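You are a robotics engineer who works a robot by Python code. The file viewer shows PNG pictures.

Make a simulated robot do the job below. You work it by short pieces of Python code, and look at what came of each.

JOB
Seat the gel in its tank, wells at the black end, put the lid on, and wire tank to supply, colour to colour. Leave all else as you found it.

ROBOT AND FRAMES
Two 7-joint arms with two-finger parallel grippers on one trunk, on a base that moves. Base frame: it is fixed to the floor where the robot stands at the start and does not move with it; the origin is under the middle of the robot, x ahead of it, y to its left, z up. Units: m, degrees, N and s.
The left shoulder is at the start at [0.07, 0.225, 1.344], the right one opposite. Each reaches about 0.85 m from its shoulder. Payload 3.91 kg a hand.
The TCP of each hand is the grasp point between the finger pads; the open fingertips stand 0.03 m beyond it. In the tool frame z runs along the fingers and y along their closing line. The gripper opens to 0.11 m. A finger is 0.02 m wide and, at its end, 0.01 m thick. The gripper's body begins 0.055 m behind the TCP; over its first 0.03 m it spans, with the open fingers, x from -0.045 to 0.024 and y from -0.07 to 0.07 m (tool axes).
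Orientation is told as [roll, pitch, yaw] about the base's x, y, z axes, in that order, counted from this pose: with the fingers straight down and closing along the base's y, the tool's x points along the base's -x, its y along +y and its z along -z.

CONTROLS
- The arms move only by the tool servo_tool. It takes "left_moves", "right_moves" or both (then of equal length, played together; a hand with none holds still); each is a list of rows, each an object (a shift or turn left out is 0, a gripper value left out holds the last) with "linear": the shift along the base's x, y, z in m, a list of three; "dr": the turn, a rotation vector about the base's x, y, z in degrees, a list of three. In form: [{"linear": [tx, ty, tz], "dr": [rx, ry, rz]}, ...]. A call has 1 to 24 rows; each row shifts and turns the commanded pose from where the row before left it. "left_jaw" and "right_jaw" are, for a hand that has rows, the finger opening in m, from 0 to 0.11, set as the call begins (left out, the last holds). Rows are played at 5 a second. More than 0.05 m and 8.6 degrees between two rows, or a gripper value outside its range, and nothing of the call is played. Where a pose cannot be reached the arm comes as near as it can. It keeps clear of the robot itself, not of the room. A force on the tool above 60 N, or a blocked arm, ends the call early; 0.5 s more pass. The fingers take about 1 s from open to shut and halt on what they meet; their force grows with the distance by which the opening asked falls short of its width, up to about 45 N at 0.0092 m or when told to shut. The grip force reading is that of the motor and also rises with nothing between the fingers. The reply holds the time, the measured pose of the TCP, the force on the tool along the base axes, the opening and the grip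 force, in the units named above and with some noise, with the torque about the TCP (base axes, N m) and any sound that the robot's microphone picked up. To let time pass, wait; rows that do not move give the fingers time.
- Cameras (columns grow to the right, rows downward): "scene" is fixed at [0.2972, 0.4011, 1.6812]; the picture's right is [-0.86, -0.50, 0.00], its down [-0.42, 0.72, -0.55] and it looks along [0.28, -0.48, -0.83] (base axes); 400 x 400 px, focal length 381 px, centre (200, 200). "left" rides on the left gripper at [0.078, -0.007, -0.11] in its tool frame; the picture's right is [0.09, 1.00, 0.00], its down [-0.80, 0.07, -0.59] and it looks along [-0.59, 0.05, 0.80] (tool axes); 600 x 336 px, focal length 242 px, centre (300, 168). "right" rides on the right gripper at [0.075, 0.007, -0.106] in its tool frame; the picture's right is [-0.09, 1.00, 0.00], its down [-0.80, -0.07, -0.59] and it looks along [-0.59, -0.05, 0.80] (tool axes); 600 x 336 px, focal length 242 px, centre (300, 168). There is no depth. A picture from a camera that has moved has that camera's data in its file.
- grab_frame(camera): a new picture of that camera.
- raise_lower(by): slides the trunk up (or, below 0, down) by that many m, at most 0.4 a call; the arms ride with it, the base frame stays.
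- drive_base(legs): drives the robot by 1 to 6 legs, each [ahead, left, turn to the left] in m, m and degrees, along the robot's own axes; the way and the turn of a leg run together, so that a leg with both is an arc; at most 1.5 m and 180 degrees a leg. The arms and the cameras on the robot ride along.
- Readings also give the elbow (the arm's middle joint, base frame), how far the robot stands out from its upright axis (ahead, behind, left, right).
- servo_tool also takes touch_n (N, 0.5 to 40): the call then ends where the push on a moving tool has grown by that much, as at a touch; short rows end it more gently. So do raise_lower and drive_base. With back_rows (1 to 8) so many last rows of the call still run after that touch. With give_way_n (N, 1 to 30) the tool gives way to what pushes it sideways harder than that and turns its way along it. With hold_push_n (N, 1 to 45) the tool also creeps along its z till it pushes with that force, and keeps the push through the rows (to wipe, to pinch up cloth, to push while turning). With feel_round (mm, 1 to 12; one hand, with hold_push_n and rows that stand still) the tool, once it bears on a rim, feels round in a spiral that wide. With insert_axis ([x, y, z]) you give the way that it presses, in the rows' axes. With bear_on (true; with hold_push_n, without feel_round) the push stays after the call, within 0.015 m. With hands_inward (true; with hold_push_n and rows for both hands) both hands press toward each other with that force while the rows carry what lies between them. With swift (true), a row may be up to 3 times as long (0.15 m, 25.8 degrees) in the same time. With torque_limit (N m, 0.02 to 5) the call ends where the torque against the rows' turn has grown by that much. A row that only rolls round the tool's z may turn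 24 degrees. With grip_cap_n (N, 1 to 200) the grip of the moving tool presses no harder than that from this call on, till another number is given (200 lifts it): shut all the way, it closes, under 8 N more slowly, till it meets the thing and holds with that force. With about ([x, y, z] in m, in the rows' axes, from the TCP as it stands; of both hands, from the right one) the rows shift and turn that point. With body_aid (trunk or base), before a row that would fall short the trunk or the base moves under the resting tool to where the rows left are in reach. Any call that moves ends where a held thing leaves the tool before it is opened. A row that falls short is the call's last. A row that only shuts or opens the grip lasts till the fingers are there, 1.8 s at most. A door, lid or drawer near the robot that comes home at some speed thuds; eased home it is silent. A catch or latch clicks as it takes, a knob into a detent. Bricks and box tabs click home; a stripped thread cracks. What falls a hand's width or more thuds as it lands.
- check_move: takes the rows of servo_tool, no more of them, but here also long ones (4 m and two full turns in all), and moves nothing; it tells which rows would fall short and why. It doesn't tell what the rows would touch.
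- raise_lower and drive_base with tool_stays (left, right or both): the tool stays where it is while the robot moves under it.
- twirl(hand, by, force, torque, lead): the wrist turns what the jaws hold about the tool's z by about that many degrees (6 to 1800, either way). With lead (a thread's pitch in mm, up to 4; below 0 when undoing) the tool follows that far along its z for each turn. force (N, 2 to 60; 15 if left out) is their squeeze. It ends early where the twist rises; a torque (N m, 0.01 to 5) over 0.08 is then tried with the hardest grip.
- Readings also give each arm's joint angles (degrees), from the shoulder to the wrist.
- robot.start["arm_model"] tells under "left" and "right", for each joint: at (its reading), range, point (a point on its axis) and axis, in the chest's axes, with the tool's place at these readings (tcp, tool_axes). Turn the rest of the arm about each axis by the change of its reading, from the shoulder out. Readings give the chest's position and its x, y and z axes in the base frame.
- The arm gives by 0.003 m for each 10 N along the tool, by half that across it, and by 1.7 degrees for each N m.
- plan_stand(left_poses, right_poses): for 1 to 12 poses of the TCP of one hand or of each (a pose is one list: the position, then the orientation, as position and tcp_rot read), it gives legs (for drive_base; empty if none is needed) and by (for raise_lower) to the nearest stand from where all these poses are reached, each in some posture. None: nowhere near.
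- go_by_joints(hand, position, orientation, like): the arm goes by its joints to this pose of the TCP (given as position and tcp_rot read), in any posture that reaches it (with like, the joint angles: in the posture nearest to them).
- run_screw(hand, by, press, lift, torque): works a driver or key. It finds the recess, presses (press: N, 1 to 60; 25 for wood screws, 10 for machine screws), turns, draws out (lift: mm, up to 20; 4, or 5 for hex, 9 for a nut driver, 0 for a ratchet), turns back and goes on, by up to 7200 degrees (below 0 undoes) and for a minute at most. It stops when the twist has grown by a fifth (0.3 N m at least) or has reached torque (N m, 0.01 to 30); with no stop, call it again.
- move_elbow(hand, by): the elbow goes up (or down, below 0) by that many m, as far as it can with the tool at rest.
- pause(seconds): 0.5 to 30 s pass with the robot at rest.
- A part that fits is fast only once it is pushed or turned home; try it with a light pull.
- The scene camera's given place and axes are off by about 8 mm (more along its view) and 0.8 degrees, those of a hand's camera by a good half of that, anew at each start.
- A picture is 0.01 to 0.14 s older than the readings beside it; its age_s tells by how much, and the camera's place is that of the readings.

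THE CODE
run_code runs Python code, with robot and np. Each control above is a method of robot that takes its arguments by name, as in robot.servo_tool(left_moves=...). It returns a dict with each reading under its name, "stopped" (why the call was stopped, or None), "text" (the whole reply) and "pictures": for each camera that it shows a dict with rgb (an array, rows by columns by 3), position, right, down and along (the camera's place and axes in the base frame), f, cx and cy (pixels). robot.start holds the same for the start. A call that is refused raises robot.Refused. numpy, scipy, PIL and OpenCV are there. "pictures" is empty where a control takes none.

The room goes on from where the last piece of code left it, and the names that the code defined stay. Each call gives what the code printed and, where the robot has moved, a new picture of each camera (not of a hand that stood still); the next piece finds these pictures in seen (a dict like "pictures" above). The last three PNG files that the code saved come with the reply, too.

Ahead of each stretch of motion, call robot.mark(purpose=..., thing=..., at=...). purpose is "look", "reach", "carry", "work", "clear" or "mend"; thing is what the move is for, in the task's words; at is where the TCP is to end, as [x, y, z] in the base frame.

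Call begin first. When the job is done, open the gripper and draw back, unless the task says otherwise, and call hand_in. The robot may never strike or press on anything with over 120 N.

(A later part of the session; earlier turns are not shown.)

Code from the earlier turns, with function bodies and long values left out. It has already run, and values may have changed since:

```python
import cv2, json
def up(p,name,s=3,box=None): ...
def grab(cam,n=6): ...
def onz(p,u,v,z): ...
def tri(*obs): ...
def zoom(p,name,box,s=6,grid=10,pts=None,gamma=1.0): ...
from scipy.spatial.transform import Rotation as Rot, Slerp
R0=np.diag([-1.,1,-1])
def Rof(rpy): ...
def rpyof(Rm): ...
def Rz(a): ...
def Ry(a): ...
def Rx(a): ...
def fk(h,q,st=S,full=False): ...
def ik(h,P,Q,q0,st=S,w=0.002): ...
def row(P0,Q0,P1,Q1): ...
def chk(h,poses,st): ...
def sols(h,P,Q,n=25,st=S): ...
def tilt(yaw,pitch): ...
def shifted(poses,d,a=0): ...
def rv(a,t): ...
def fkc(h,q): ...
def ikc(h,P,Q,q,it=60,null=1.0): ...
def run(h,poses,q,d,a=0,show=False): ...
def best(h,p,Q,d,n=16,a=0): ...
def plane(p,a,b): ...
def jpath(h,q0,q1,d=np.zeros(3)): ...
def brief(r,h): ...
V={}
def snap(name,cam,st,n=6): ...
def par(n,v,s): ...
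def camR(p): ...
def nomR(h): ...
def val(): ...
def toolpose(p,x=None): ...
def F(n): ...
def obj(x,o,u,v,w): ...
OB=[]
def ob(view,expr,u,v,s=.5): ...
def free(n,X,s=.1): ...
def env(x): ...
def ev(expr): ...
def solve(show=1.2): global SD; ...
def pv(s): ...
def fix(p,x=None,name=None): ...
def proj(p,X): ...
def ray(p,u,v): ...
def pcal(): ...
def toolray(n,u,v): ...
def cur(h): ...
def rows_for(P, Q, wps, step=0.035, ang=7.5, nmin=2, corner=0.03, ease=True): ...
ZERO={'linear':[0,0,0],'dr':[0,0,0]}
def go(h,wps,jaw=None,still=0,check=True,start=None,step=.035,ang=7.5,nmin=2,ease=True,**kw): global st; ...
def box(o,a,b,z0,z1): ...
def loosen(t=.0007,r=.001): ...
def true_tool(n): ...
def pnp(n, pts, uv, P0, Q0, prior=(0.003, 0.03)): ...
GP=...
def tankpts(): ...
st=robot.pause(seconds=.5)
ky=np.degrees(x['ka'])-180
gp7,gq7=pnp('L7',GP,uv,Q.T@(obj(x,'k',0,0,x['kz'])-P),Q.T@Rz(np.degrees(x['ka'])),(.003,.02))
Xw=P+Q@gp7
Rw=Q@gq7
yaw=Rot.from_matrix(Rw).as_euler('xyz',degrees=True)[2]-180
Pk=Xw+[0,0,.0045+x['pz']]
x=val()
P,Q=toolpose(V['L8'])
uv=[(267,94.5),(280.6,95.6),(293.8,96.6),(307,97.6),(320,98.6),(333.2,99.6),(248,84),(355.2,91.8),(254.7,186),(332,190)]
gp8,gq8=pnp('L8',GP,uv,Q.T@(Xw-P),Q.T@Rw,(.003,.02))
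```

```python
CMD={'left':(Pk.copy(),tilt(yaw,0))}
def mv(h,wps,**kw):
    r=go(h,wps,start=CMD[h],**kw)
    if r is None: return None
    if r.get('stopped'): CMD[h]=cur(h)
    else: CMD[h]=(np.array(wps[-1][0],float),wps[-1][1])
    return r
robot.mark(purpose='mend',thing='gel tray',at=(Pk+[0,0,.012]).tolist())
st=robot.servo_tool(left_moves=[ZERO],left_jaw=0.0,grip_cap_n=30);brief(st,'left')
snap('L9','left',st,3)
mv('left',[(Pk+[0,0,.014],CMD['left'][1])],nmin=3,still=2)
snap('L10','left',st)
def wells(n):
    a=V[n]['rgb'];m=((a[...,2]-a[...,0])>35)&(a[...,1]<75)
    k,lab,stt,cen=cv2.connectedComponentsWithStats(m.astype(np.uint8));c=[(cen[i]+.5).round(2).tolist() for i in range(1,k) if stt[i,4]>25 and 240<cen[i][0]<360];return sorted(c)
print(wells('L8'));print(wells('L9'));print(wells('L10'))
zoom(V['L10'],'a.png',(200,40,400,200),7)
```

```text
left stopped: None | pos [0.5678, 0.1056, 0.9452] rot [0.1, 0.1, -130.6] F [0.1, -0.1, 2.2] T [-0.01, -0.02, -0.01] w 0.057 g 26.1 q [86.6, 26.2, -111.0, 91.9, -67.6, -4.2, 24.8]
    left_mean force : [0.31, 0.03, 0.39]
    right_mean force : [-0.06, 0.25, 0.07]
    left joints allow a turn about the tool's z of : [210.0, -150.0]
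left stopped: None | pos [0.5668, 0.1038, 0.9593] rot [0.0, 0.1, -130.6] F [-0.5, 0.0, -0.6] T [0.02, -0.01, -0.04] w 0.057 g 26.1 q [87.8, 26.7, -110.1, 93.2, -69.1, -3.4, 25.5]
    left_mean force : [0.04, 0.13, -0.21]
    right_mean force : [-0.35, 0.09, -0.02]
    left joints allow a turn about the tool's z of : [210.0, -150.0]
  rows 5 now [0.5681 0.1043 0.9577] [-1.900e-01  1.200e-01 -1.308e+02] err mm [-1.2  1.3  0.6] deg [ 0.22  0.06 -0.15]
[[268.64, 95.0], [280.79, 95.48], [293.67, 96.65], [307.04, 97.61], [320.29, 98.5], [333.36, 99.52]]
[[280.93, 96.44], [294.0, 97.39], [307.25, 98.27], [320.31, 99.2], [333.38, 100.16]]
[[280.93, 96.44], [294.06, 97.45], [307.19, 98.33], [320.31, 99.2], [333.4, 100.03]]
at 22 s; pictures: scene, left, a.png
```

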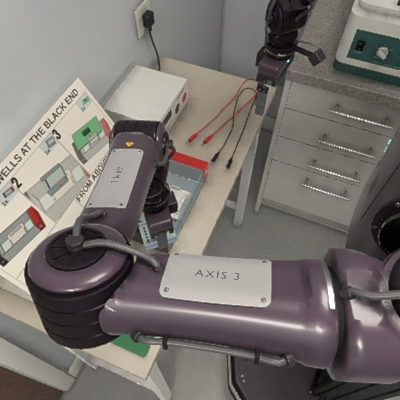

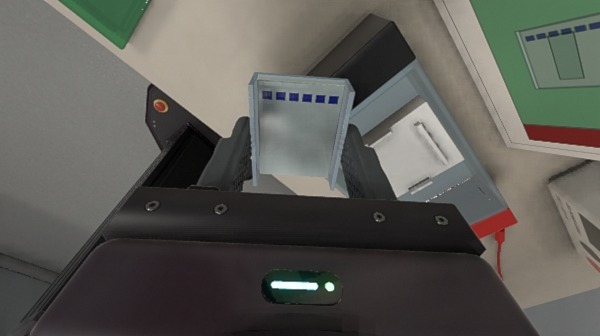

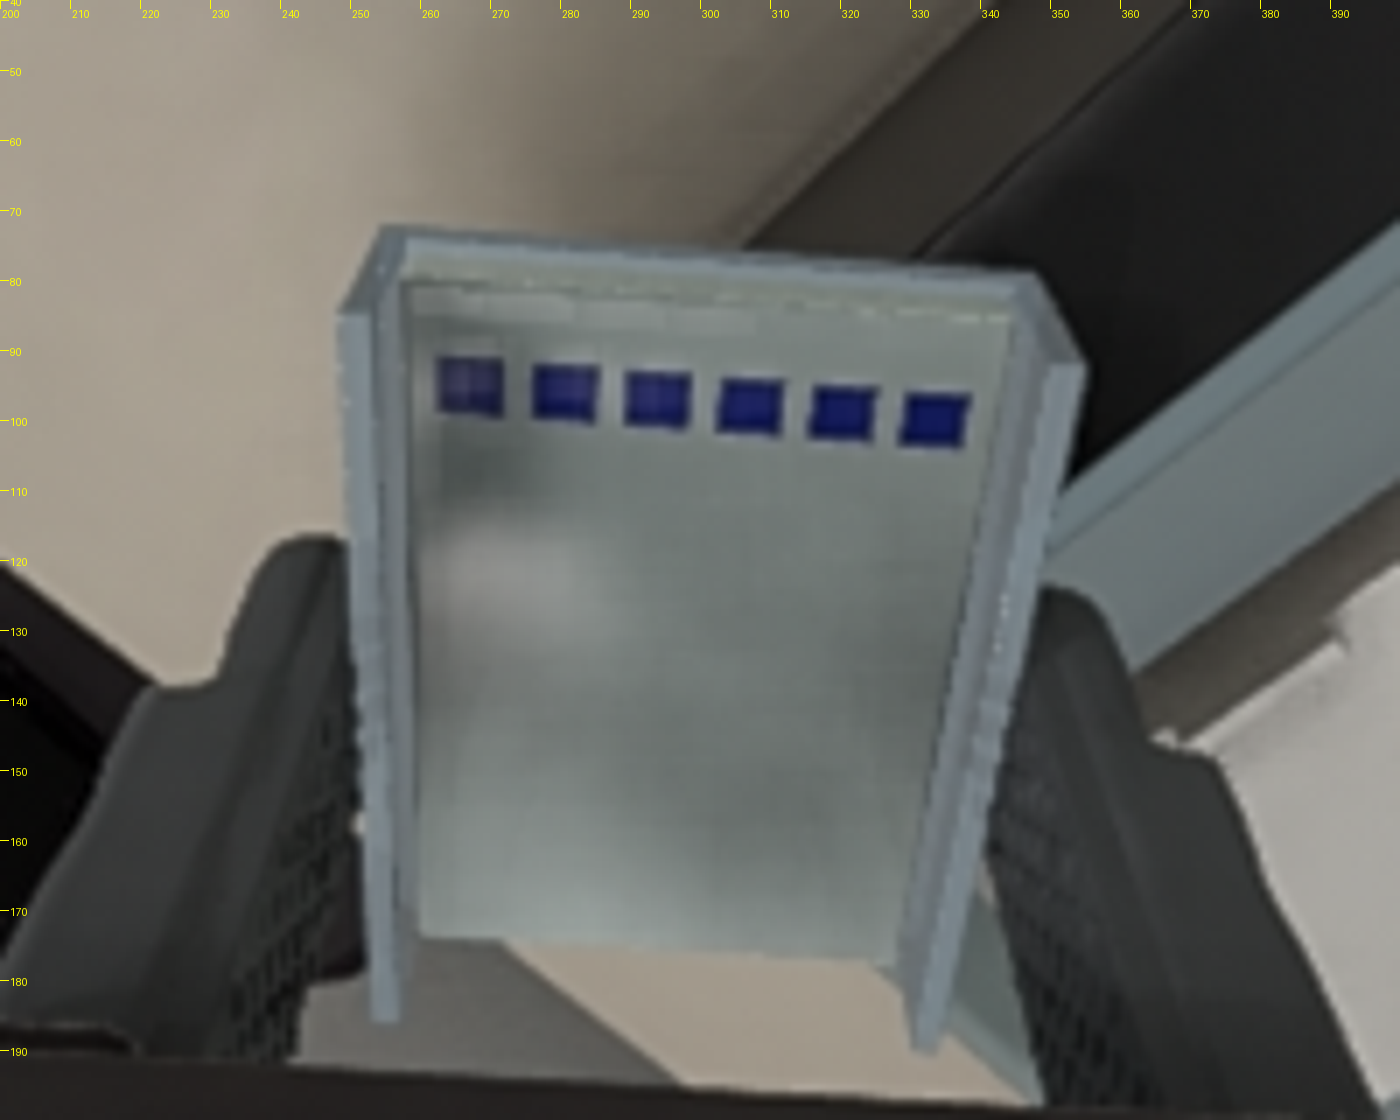

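```python
uv=[(267.2,95.3),(280.9,96.4),(294.05,97.45),(307.2,98.3),(320.3,99.2),(333.4,100.05),(248.2,84.7),(355.4,92),(254.9,186.4),(332.3,190.5)]
gp,gq=pnp('L10',GP,uv,gp8,gq8,(.002,.01));print(gp.round(4),np.degrees(Rot.from_matrix(gq@R0.T@Rz(180)).as_rotvec()).round(2))
x=val();GB=.0035
Qt=Rz(np.degrees(x['ta'])+90)@gq.T;seat=obj(x,'t',0,0,x['Hp']+GB);Pt=seat-Qt@gp;print(Pt.round(4),rpyof(Qt).round(2))
robot.mark(purpose='carry',thing='gel tray',at=Pt.tolist())
P,Q=CMD['left']
mv('left',[(np.r_[Pt[:2]+[-.003,.008],P[2]],Rz(-3)@Qt),(Pt+[0,0,.030],Qt)],step=.02,ang=6)
snap('L11','left',st);print(wells('L11'))
zoom(V['L11'],'a.png',(190,0,410,200),6,pts=proj(F('L11'),tankpts()))
```

```text
pnp px 0.49
[-0.0009  0.0001  0.0357] [ 0.49  0.01 -0.14]
[ 0.6139 -0.0074  0.9095] [ 4.900e-01 -1.000e-02 -8.273e+01]
left stopped: None | pos [0.6116, -0.0075, 0.9415] rot [0.8, 0.4, -83.1] F [0.9, -0.3, -0.4] T [0.02, 0.01, 0.01] w 0.057 g 25.8 q [80.7, 4.5, -102.9, 65.8, -73.7, -3.9, 68.8]
    left joints allow a turn about the tool's z of : [270.0, -110.0]
  rows 10 now [ 0.6119 -0.0058  0.9412] [  0.58   0.17 -83.13] err mm [-2.   1.5  1.7] deg [ 0.19 -0.06 -0.4 ]
[[267.42, 95.11], [280.47, 96.27], [293.96, 97.06], [307.36, 98.07], [320.36, 99.07], [333.35, 99.96]]
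at 25 s; pictures: scene, left, a.png
```

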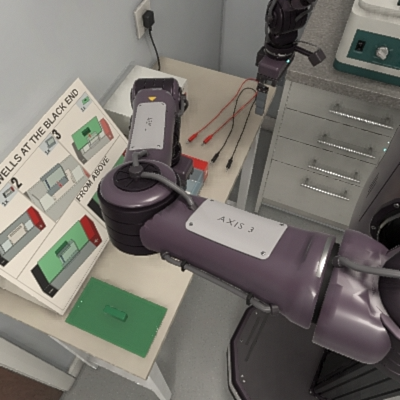

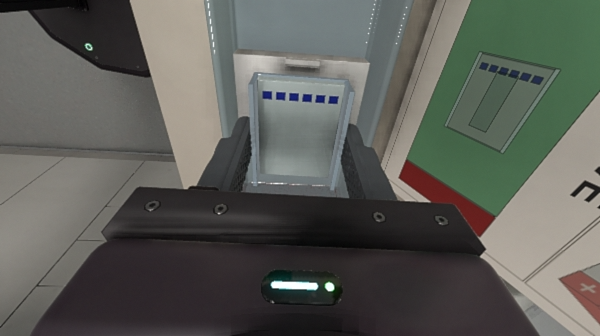

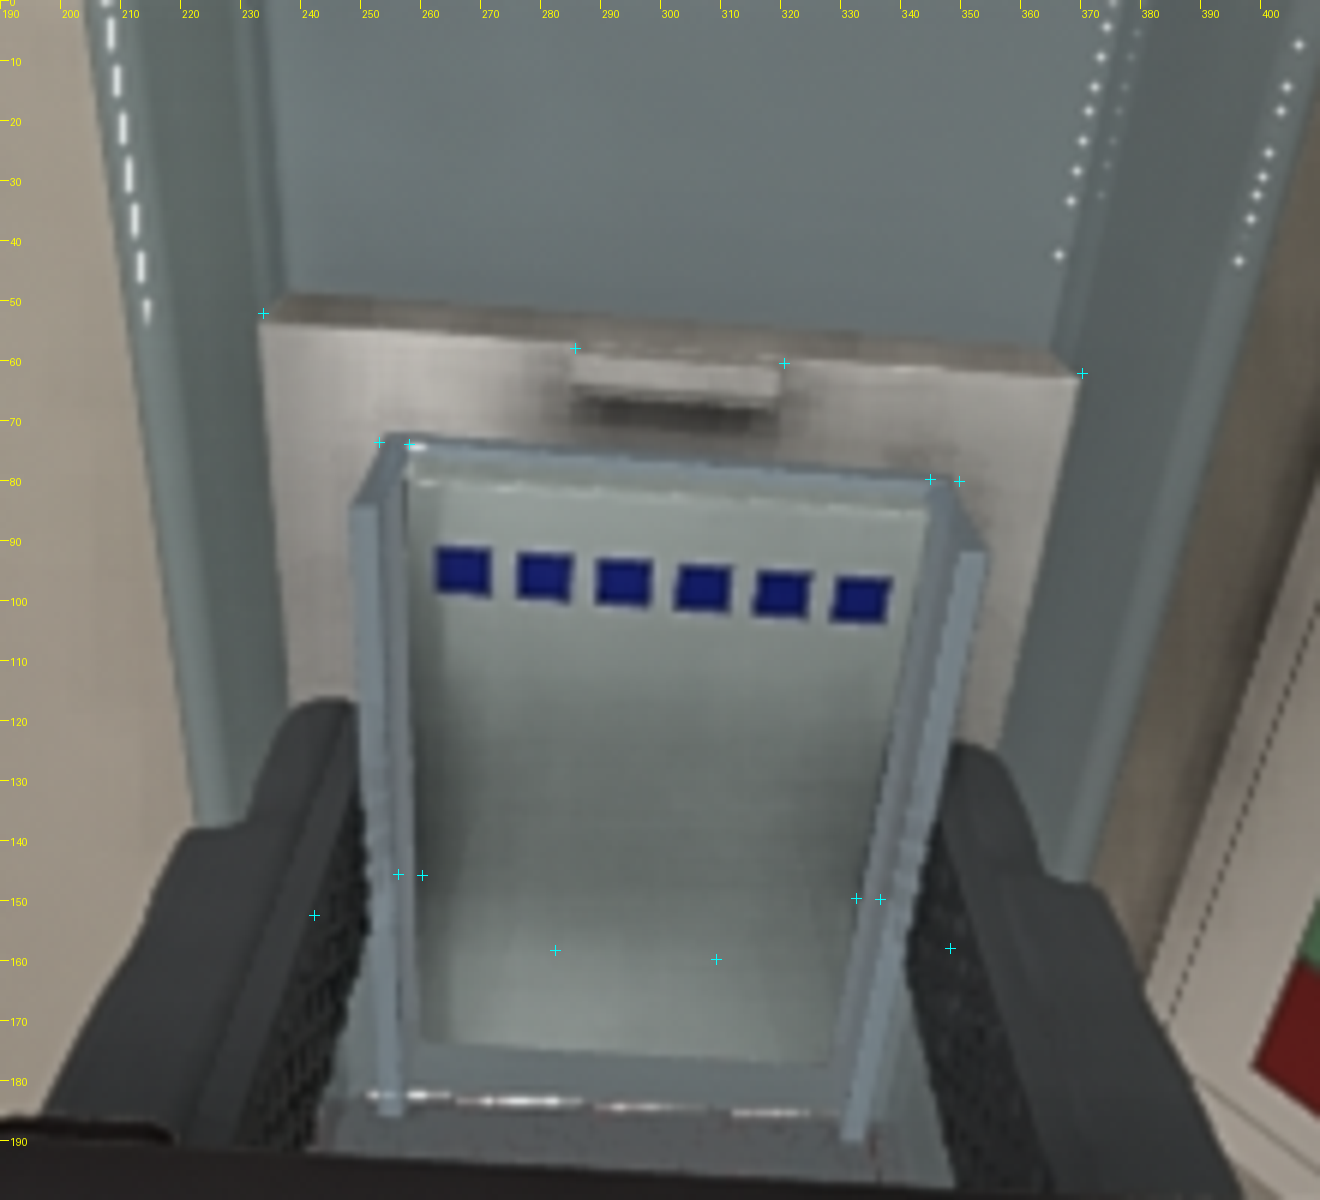

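```python
bias=np.array([.0012,-.0016,-.0015])
mv('left',[(Pt+bias+[0,0,.010],Rz(.3)@Qt)],nmin=3)
snap('L12','left',st);print(wells('L12'))
zoom(V['L12'],'a.png',(190,30,410,200),6,pts=proj(F('L12'),tankpts()))
```

```text
left stopped: None | pos [0.6126, -0.0073, 0.9211] rot [0.6, 0.5, -82.6] F [0.9, -0.9, -0.5] T [0.02, -0.01, 0.03] w 0.057 g 25.4 q [78.5, 3.1, -104.1, 62.6, -71.8, -4.4, 67.7]
    left joints allow a turn about the tool's z of : [270.0, -110.0]
  rows 3 now [ 0.6129 -0.0085  0.9191] [  0.52   0.37 -82.65] err mm [-2.2  0.4  1.2] deg [ 0.38  0.01 -0.21]
[[267.41, 95.16], [280.48, 96.33], [293.88, 97.17], [307.36, 98.07], [320.36, 99.07], [333.35, 99.96]]
at 26 s; pictures: scene, left, a.png
```

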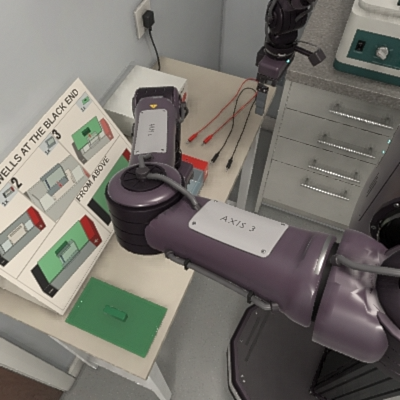

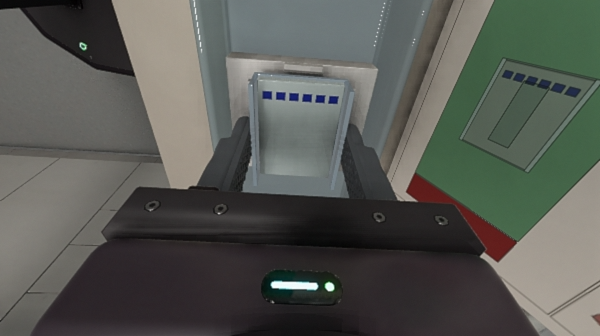

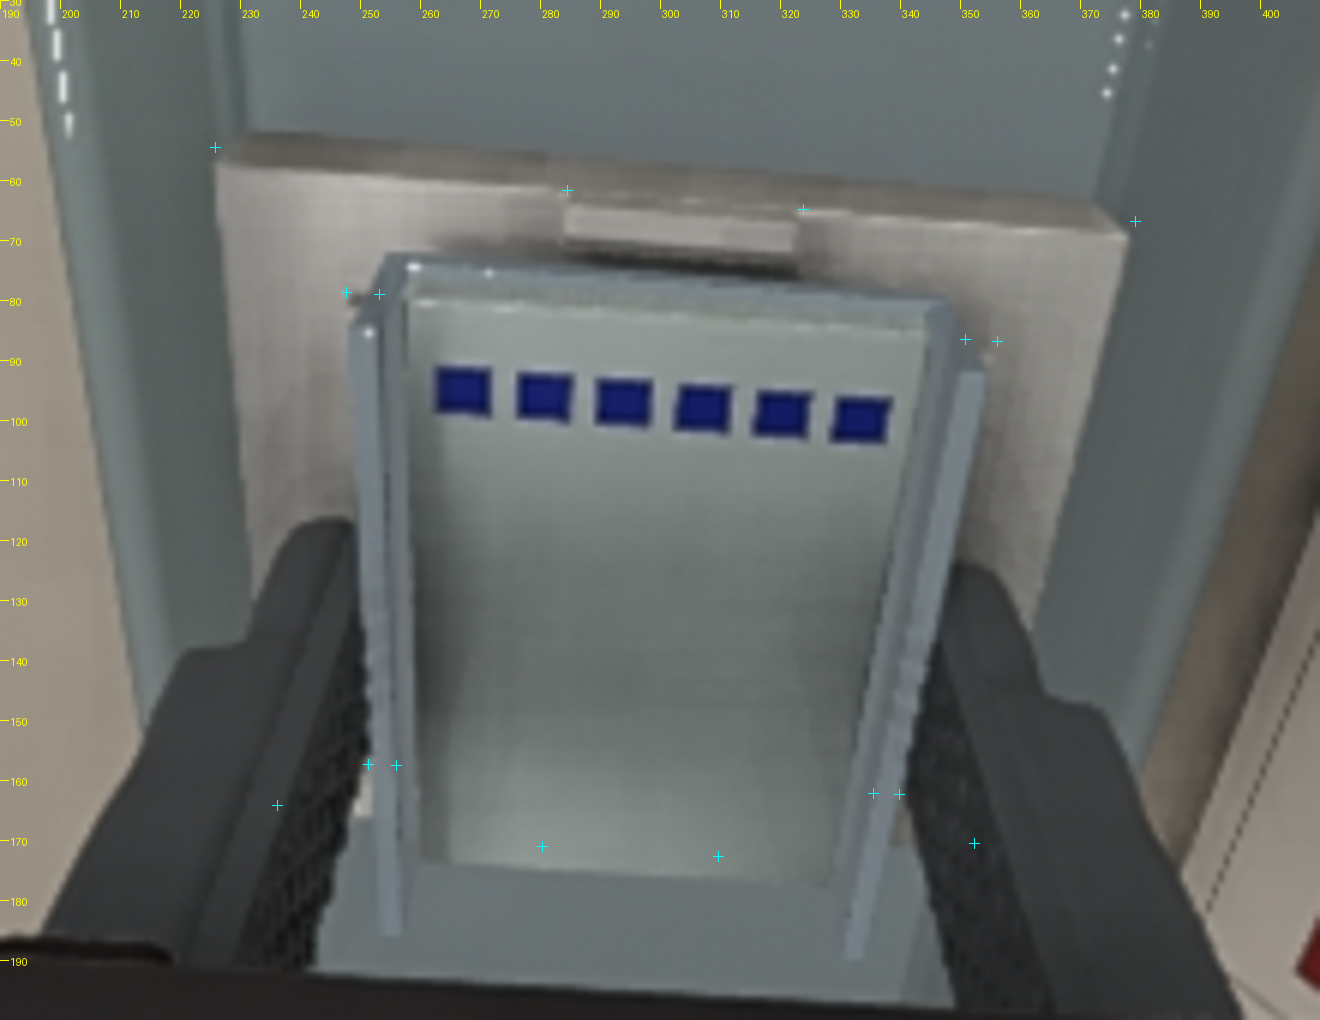

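```python
P,Q=CMD['left']
mv('left',[(P+[.0005,0,-.0135],Q)],nmin=5,ease=False,touch_n=3)
snap('L13','left',st);print(wells('L13'))
zoom(V['L13'],'a.png',(190,30,410,200),6,pts=proj(F('L13'),tankpts()))
```

```text
left stopped: stopped in row 5 (left hand): the force on the tool changed by as much as was asked; the commanded pose now lies on the row's line, as far along as the tool got | pos [0.6139, -0.0071, 0.912] rot [0.6, 0.4, -82.6] F [-0.4, -0.5, 0.6] T [-0.02, -0.02, -0.01] w 0.057 g 25.7 q [77.6, 2.6, -104.5, 61.1, -70.9, -4.5, 66.8]
    left joints allow a turn about the tool's z of : [270.0, -120.0]
    stopped in row 5 (left hand) : the force on the tool changed by as much as was asked; the commanded pose now lies on the row's line, as far along as the tool got
  rows 5 now [ 0.614  -0.0066  0.9107] [  0.52   0.32 -82.58] err mm [-1.5  2.4  6.2] deg [ 0.33  0.01 -0.14]
[[267.41, 95.16], [280.48, 96.33], [293.82, 97.38], [307.36, 98.07], [320.36, 99.07], [333.35, 99.96]]
at 27 s; pictures: scene, left, a.png
```

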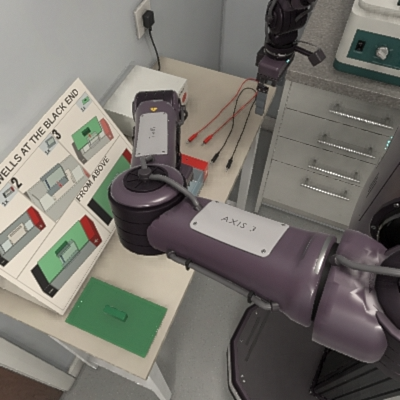

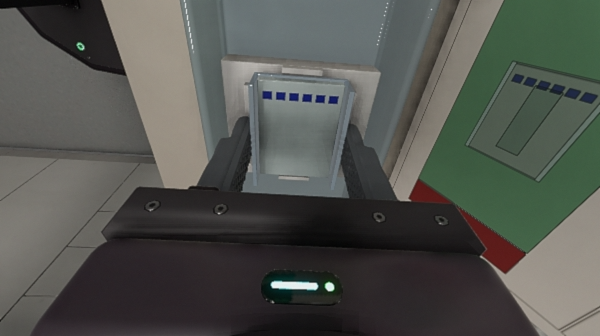

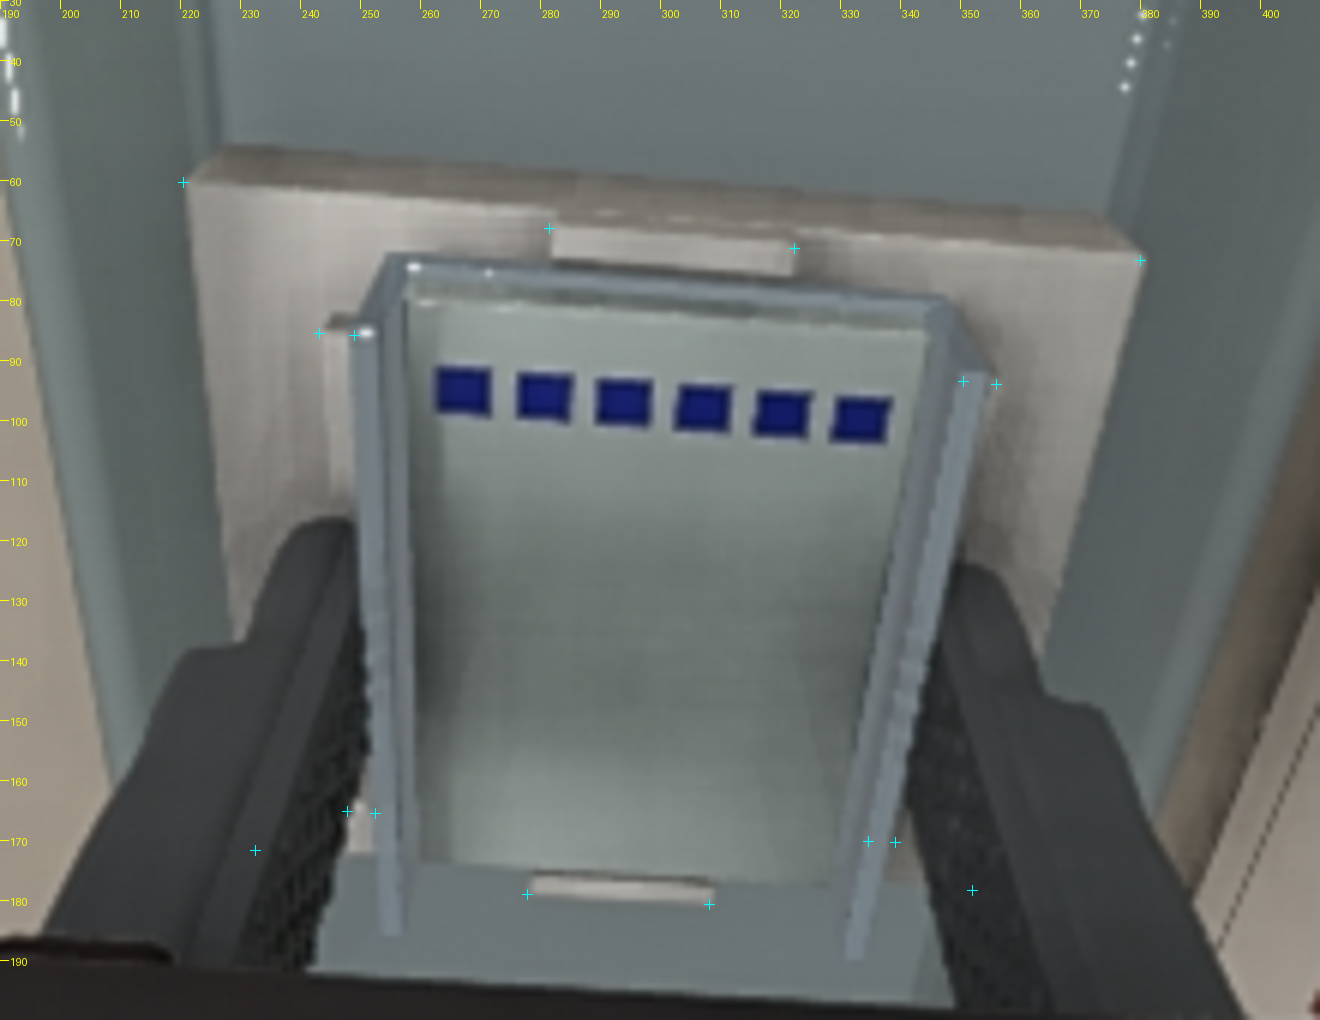

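```python
x=val();P,Q=CMD['left']
robot.mark(purpose='clear',thing='gel tray',at=(P+[0,0,.06]).tolist())
st=robot.servo_tool(left_moves=[ZERO],left_jaw=0.0635);brief(st,'left')
mv('left',[(P+[0,0,.06],Q)],step=.025)
snap('L14','left',st)
zoom(V['L14'],'a.png',(190,0,410,200),6,pts=proj(F('L14'),tankpts()))
```

```text
left stopped: None | pos [0.6136, -0.0076, 0.9124] rot [0.6, 0.4, -82.6] F [-0.1, 0.5, 0.6] T [0.01, -0.01, 0.0] w 0.0627 g 0.0 q [77.7, 2.6, -104.5, 61.0, -70.9, -4.5, 66.7]
    left_mean force : [-0.11, -0.4, -0.02]
    right_mean force : [-0.08, -0.02, -0.04]
    left joints allow a turn about the tool's z of : [270.0, -120.0]
left stopped: None | pos [0.6145, -0.0078, 0.972] rot [0.6, 0.4, -82.6] F [0.2, -0.2, 0.0] T [0.0, 0.0, 0.0] w 0.0627 g 0.1 q [85.1, 5.1, -103.7, 68.8, -75.1, -0.4, 71.8]
    left joints allow a turn about the tool's z of : [270.0, -100.0]
  rows 4 now [ 0.614  -0.006   0.9718] [  0.51   0.36 -82.65] err mm [-0.   0.5  1. ] deg [ 0.04  0.01 -0.07]
at 29 s; pictures: scene, left, a.png
```

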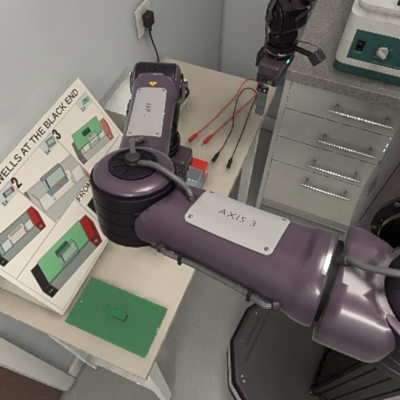

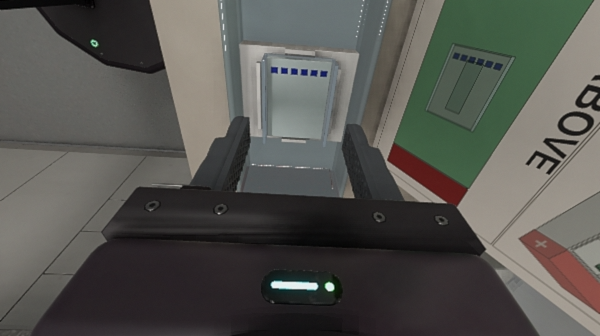

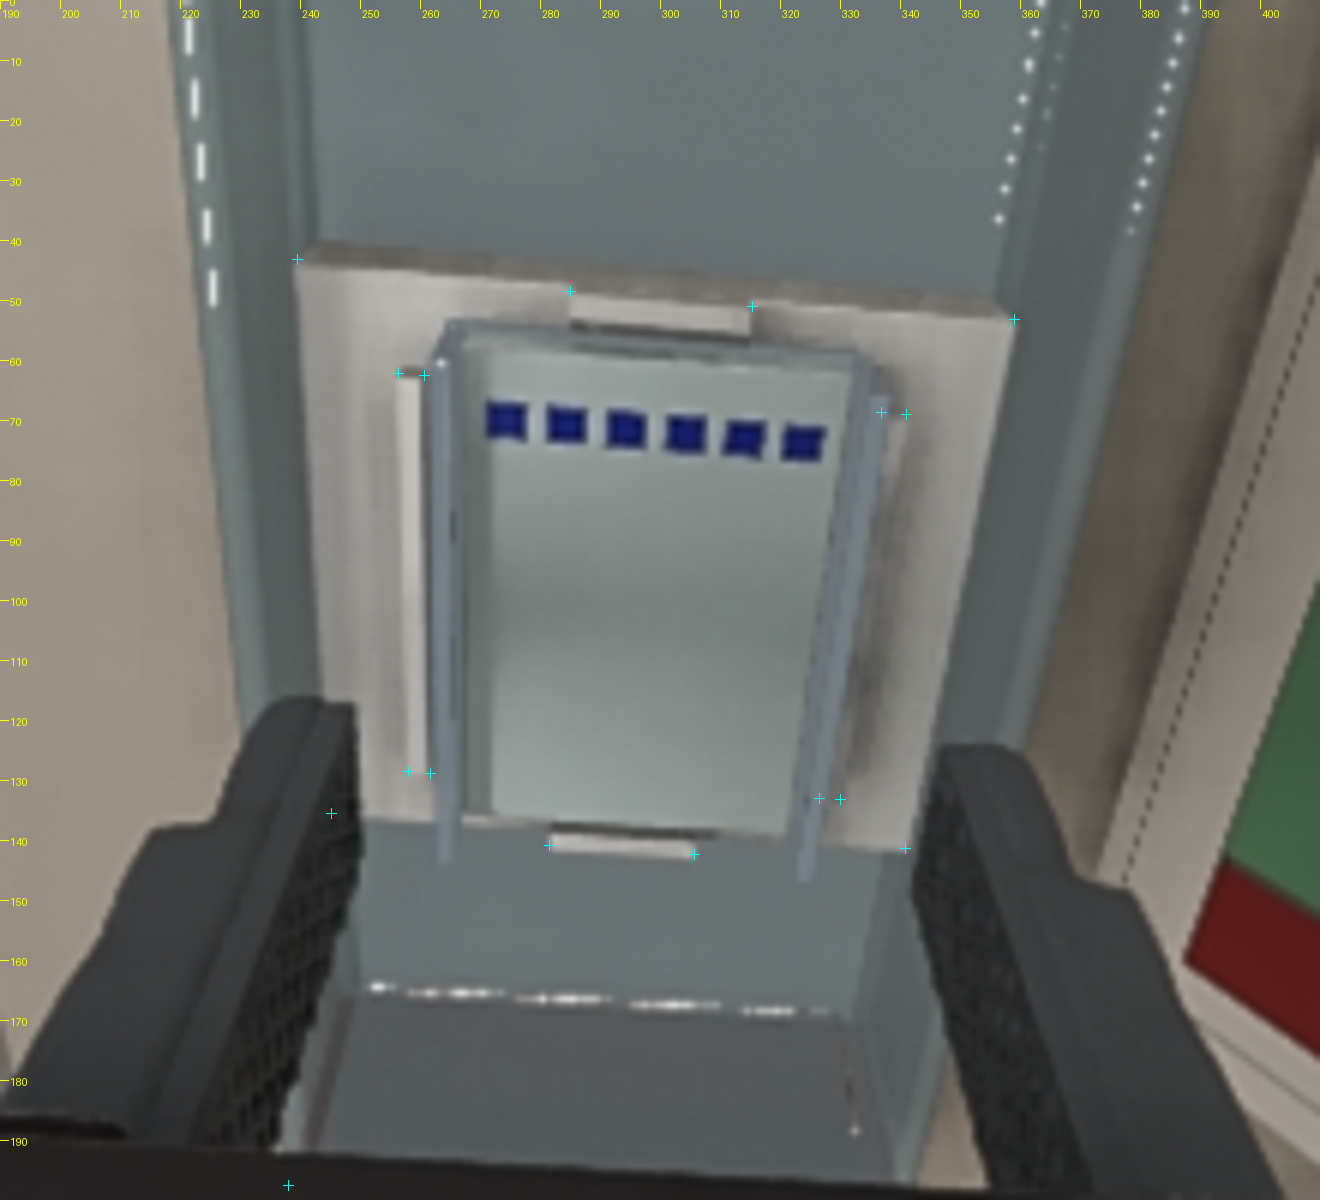

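```python
x=val();ly=np.degrees(x['la'])-180
Pl=obj(x,'l',0,0,x['lH']+.0025+x['pz'])
robot.mark(purpose='reach',thing='lid',at=Pl.tolist())
mv('left',[([.57,.24,.968],tilt(ly+10,0)),(Pl+[0,0,.036],tilt(ly,0))],jaw=.04,step=.035,ang=7.5)
snap('L15','left',st)
def lidpts(o='l',dz=0): 
    x=val();return box(o,x['lL'],x['lW'],x['lH']+dz,x['lH']+dz)+box(o,x['hL'],x['hW'],x['lH']+dz,x['hH']+dz)
zoom(V['L15'],'a.png',(180,0,420,210),6,pts=proj(F('L15'),lidpts()),gamma=.8)
```

```text
left stopped: None | pos [0.5612, 0.2857, 0.9248] rot [0.1, 0.0, -172.3] F [-0.9, -0.6, -1.1] T [0.0, 0.0, 0.05] w 0.04 g 0.1 q [92.6, 50.8, -123.2, 96.3, -58.6, -1.6, -37.9]
    left joints allow a turn about the tool's z of : [140.0, -220.0]
  rows 14 now [0.5624 0.286  0.9239] [-2.0000e-02 -2.3000e-01 -1.7247e+02] err mm [ 1.1 -0.1 -0.7] deg [-0.01  0.24  0.05]
at 33 s; pictures: scene, left, a.png
```

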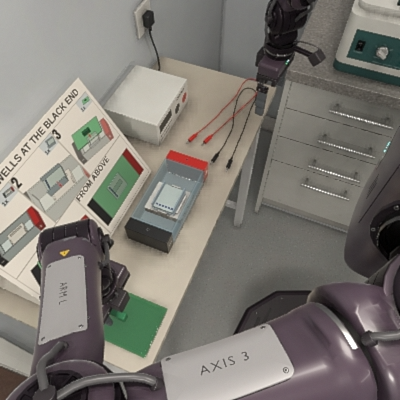

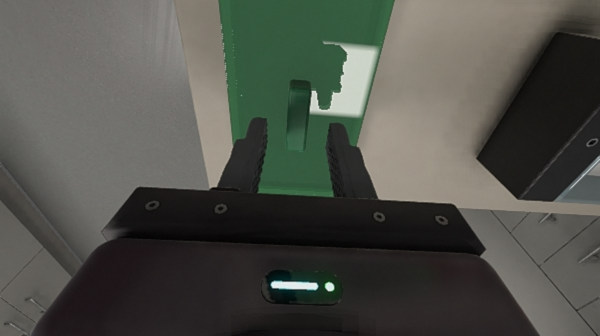

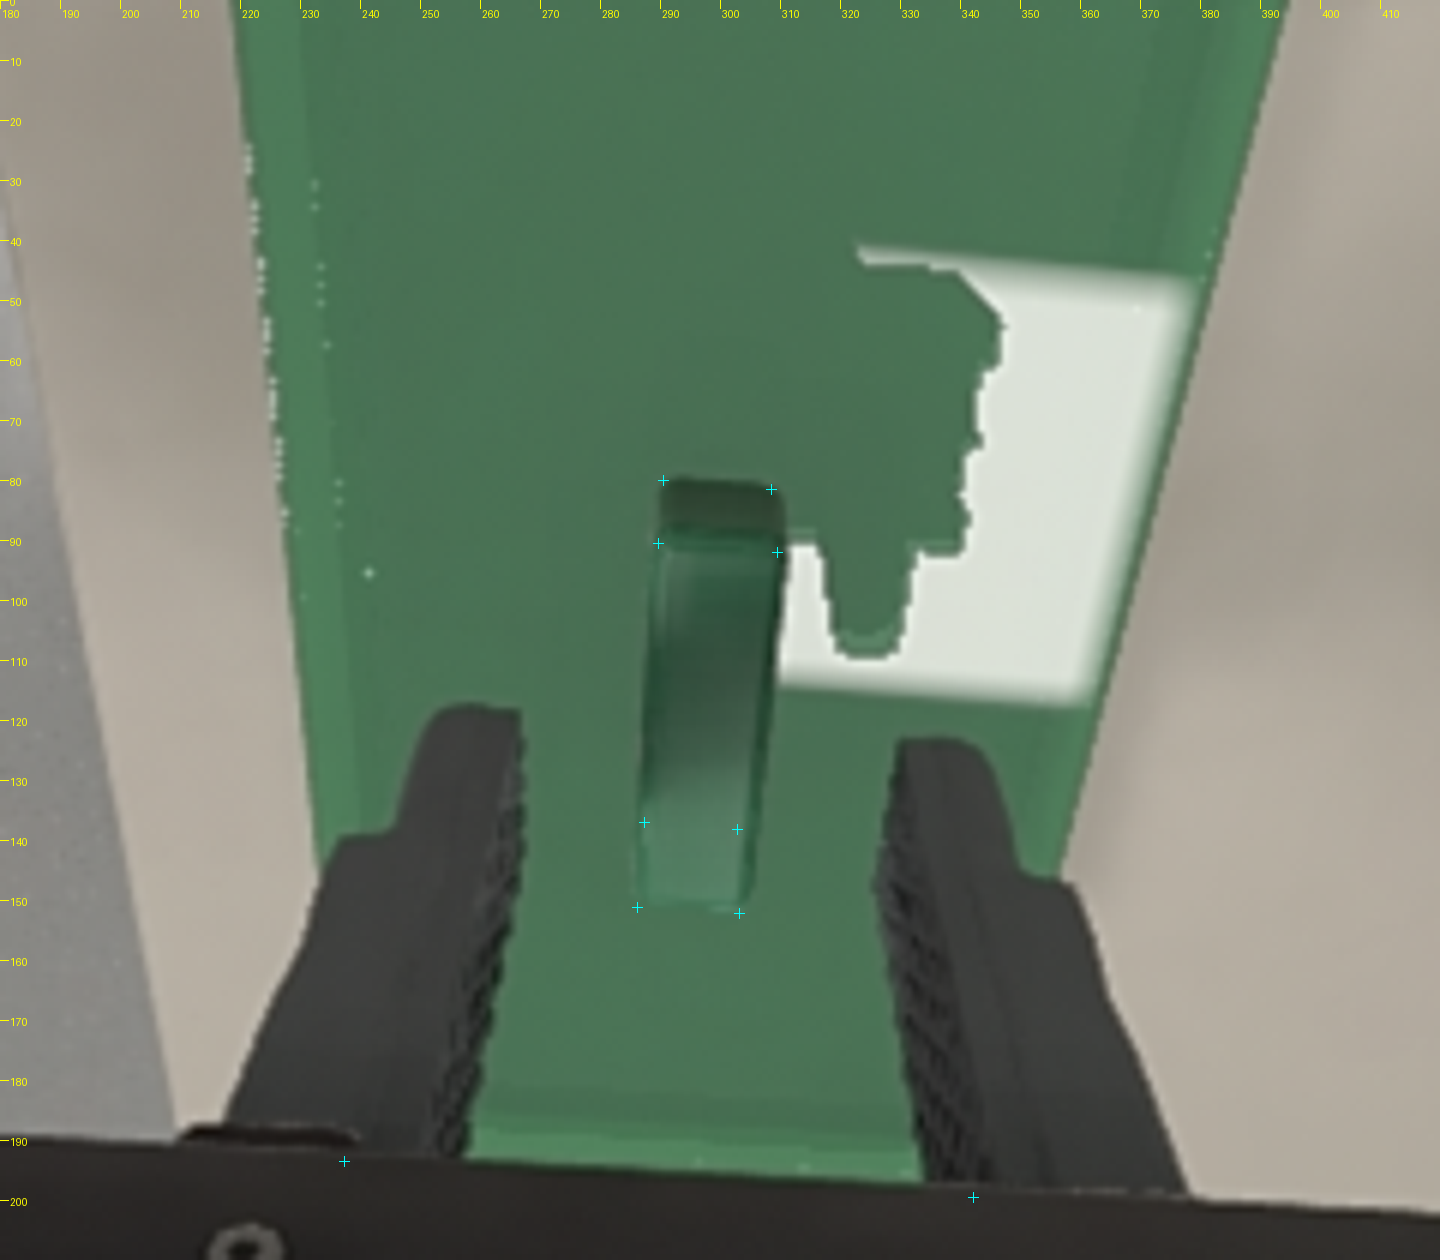

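```python
mv('left',[(Pl+[0,-.0003,-.0005],tilt(ly,0))],step=.02)
st=robot.servo_tool(left_moves=[ZERO],left_jaw=0.0,grip_cap_n=40);brief(st,'left')
snap('L16','left',st)
zoom(V['L16'],'a.png',(180,0,420,210),6,pts=proj(F('L16'),lidpts()),gamma=.8)
```

```text
left stopped: None | pos [0.56, 0.2838, 0.8936] rot [0.0, 0.1, -172.3] F [-0.4, 0.3, 10.0] T [0.07, 0.07, 0.02] w 0.0401 g 0.4 q [87.9, 48.2, -123.6, 92.0, -54.7, -2.6, -39.0]
    left joints allow a turn about the tool's z of : [140.0, -220.0]
  rows 3 now [0.5607 0.2837 0.8923] [-1.4000e-01 -1.2000e-01 -1.7236e+02] err mm [-0.7 -2.1  4.3] deg [0.12 0.14 0.16]
left stopped: None | pos [0.5612, 0.283, 0.8937] rot [0.0, 0.0, -172.6] F [-0.8, 0.9, 10.9] T [0.02, 0.0, -0.04] w 0.0153 g 35.8 q [87.9, 48.1, -123.6, 91.9, -54.8, -2.6, -39.2]
    left_mean force : [-0.86, 1.53, 11.01]
    right_mean force : [-0.19, -0.25, 0.04]
    left joints allow a turn about the tool's z of : [140.0, -220.0]
at 36 s; pictures: scene, left, a.png
```

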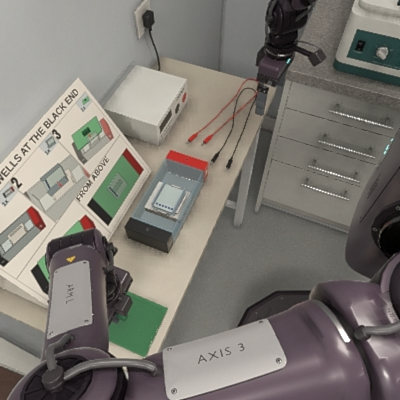

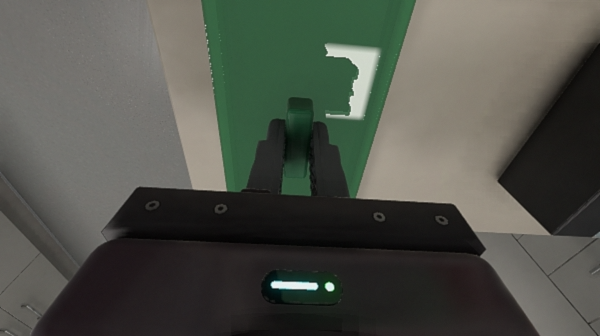

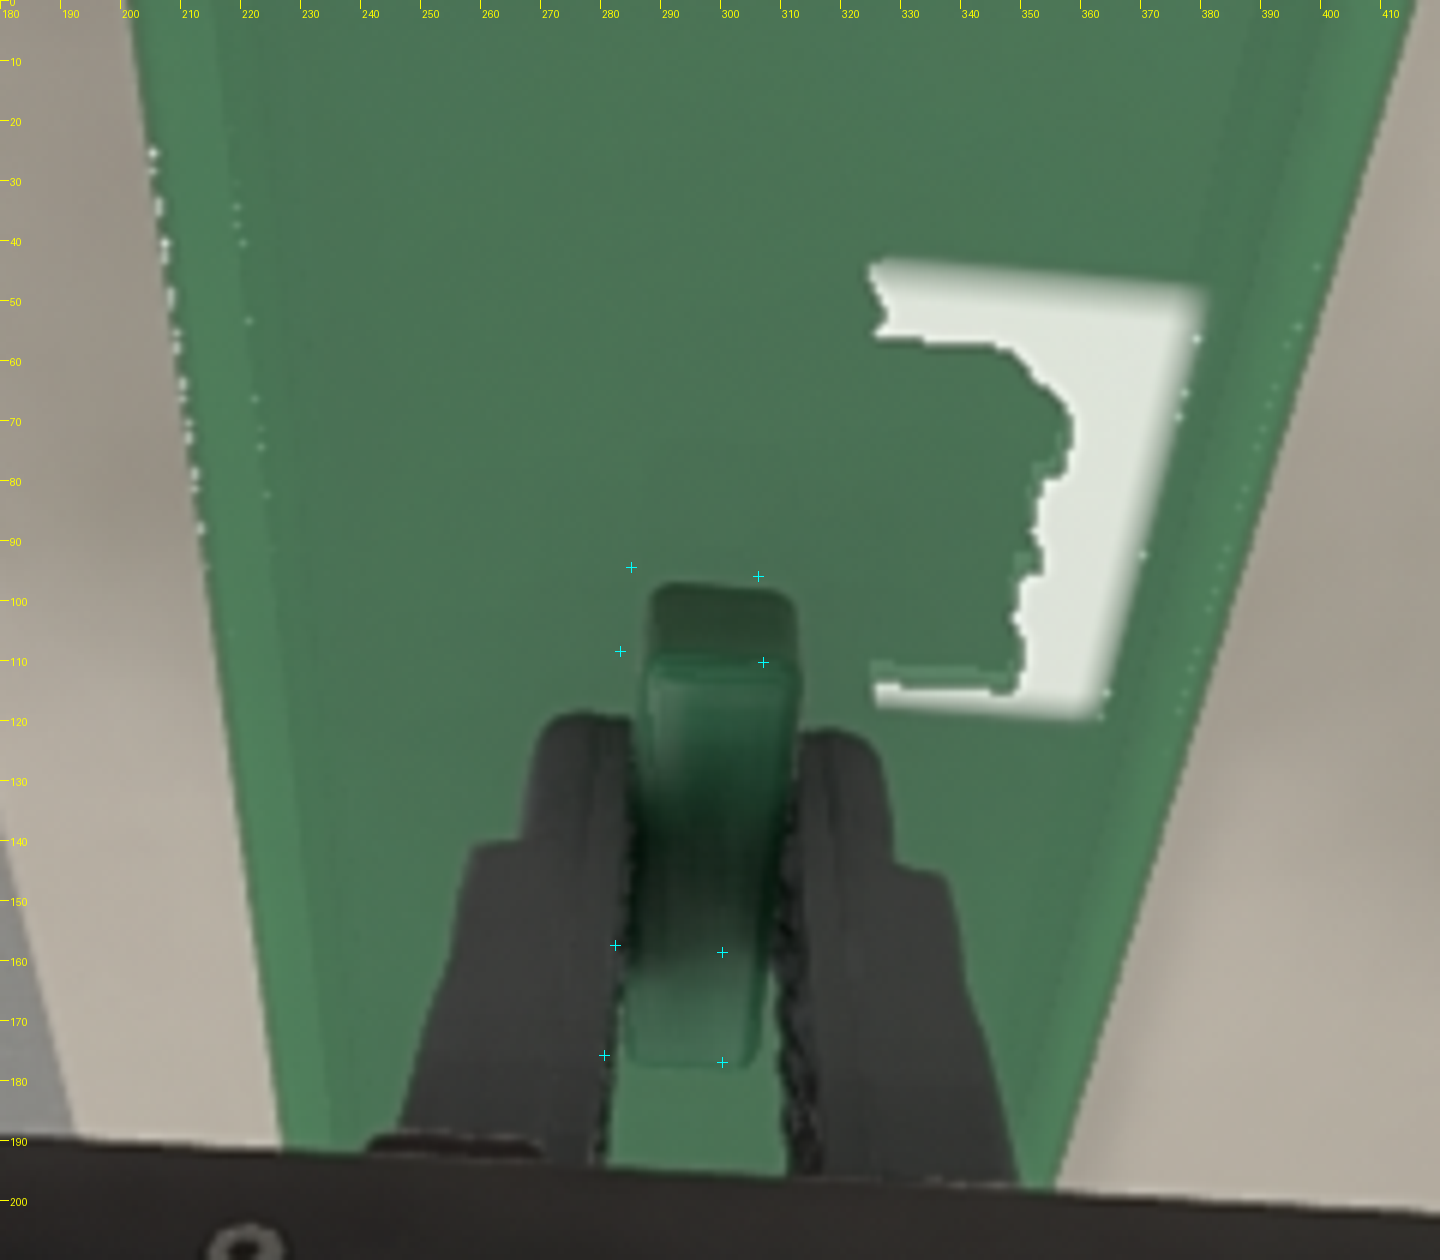

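```python
def edgepts(n,rows_,u0,u1):
    a=V[n]['rgb'];g=a[...,1]-a[...,0];out=[]
    for v in rows_:
        s=g[v,u0:u1];lo,hi=np.median(s[:3]),np.median(s[-3:]);m=(lo+hi)/2
        if abs(hi-lo)<25: continue
        i=np.where(np.diff(np.sign(s-m))!=0)[0]
        if len(i)==1: i=i[0];out.append((u0+i+.5+(m-s[i])/(s[i+1]-s[i]),v+.5))
    return np.array(out)
def sidefit(n,L_,R_):
    res=[]
    for (ua,va,ub,vb) in (L_,R_):
        pts=[]
        for v in range(int(va),int(vb),3):
            u=ua+(ub-ua)*(v-va)/(vb-va);e=edgepts(n,[v],int(u-7),int(u+8))
            if len(e):pts.append(e[0])
        pts=np.array(pts);c=np.polyfit(pts[:,1],pts[:,0],1);res.append([(np.polyval(c,v),v) for v in(va,vb)])
    return res
E16=sidefit('L16',(201.5,2,226.5,185),(415.5,2,357,192));E15=sidefit('L15',(218.5,2,232.5,138),(394.5,2,357.5,138))
for n,E in(('L16',E16),('L15',E15)):
    for z in ((.030,.034,.038) if n=='L16' else (.060,.064,.068)):
        o=[]
        for e in E:
            for u,v in e:
                a,d=toolray(n,u,v);o.append((a+d*(z-a[2])/d[2])[:2])
        o=np.array(o);print(n,z,o.round(4).tolist(),'width',(o[2,1]-o[0,1]).round(4),(o[3,1]-o[1,1]).round(4))
# handle ends in the tool frame
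for nm,(u,v),zs in(('base far',(300.5,97.4),(.030,.034,.038)),('top far',(299.5,110),(.008,.012,.016)),('top near',(294.5,177.8),(.008,.012,.016))):
    a,d=toolray('L16',u,v);print(nm,[(a+d*(z-a[2])/d[2]).round(4).tolist() for z in zs])
for nm,(u,v),zs in(('base far',(300,79.8),(.06,.064,.068)),('top far',(299.5,90),(.04,.044,.048)),('top near',(295,151.5),(.04,.044,.048)),('strip',(296,189.8),(.064,.068,.072))):
    a,d=toolray('L15',u,v);print(nm,[(a+d*(z-a[2])/d[2]).round(4).tolist() for z in zs])
print(toolpose(V['L15'])[0],toolpose(V['L16'])[0])
```

```text
L16 0.03 [[0.0691, -0.0519], [-0.0495, -0.0521], [0.0775, 0.0525], [-0.049, 0.052]] width 0.1044 0.104
L16 0.034 [[0.0689, -0.0532], [-0.053, -0.0534], [0.0774, 0.0541], [-0.0525, 0.0535]] width 0.1073 0.1069
L16 0.038 [[0.0686, -0.0545], [-0.0566, -0.0547], [0.0774, 0.0557], [-0.0561, 0.0551]] width 0.1102 0.1098
L15 0.06 [[0.0679, -0.0516], [-0.0245, -0.0517], [0.0762, 0.0519], [-0.0165, 0.0515]] width 0.1035 0.1033
L15 0.064 [[0.0677, -0.0527], [-0.0268, -0.0528], [0.0761, 0.0532], [-0.0187, 0.0528]] width 0.1058 0.1056
L15 0.068 [[0.0674, -0.0537], [-0.0292, -0.0539], [0.0761, 0.0545], [-0.0208, 0.0541]] width 0.1082 0.108
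base far [[0.0251, 0.0001, 0.03], [0.0236, 0.0002, 0.034], [0.0221, 0.0004, 0.038]]
top far [[0.0264, -0.0007, 0.008], [0.0246, -0.0006, 0.012], [0.0229, -0.0004, 0.016]]
top near [[-0.0203, -0.0003, 0.008], [-0.0236, -0.0001, 0.012], [-0.0268, 0.0, 0.016]]
base far [[0.0266, -0.0002, 0.06], [0.0254, -0.0001, 0.064], [0.0242, 0.0, 0.068]]
top far [[0.0262, -0.0006, 0.04], [0.0248, -0.0005, 0.044], [0.0234, -0.0004, 0.048]]
top near [[-0.0207, -0.0003, 0.04], [-0.0233, -0.0002, 0.044], [-0.0259, -0.0001, 0.048]]
strip [[-0.0808, 0.0045, 0.064], [-0.0844, 0.0047, 0.068], [-0.088, 0.0049, 0.072]]
[0.562441   0.28600539 0.9238912 ] [0.5618763  0.28333981 0.89168032]
at 36 s; pictures: none, as the robot has not moved
```

```python
x=val();lp=np.array([.0003,.0002,.034])
Qt=tilt(np.degrees(x['ta'])-90,0);Pt=obj(x,'t',0,0,x['H']+.004)-Qt@lp;print(Pt)
robot.mark(purpose='carry',thing='lid',at=Pt.tolist())
P,Q=CMD['left'];bias=np.array([.0008,-.0008,0])
mv('left',[(P+[0,0,.05],Q),(P+[.003,-.04,.088],Rz(10)@Q),(Pt+[-.008,.03,.036],Rz(-6)@Qt),(Pt+bias+[0,0,.020],Qt)],step=.032,ang=7)
snap('L17','left',st);snap('R17','right',st);snap('S17','scene',st)
zoom(V['L17'],'a.png',(180,0,420,210),6,pts=proj(F('L17'),tankpts()),gamma=.8)
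zoom(V['R17'],'b.png',(410,70,600,200),7,pts=proj(F('R17'),tankpts()))
```

```text
[ 0.61423561 -0.00850183  0.94208209]
left stopped: None | pos [0.6132, -0.011, 0.9643] rot [-0.2, -0.2, -82.6] F [-0.8, 0.2, -1.8] T [0.01, 0.02, -0.02] w 0.0153 g 36.0 q [88.1, 3.2, -110.7, 68.8, -69.6, 5.6, 74.4]
    left joints allow a turn about the tool's z of : [270.0, -100.0]
  rows 16 now [ 0.613  -0.0101  0.9613] [ -0.17  -0.25 -82.65] err mm [-2.1 -0.8 -0.8] deg [-0.27  0.13 -0.05]
at 39 s; pictures: scene, left, a.png, b.png
```

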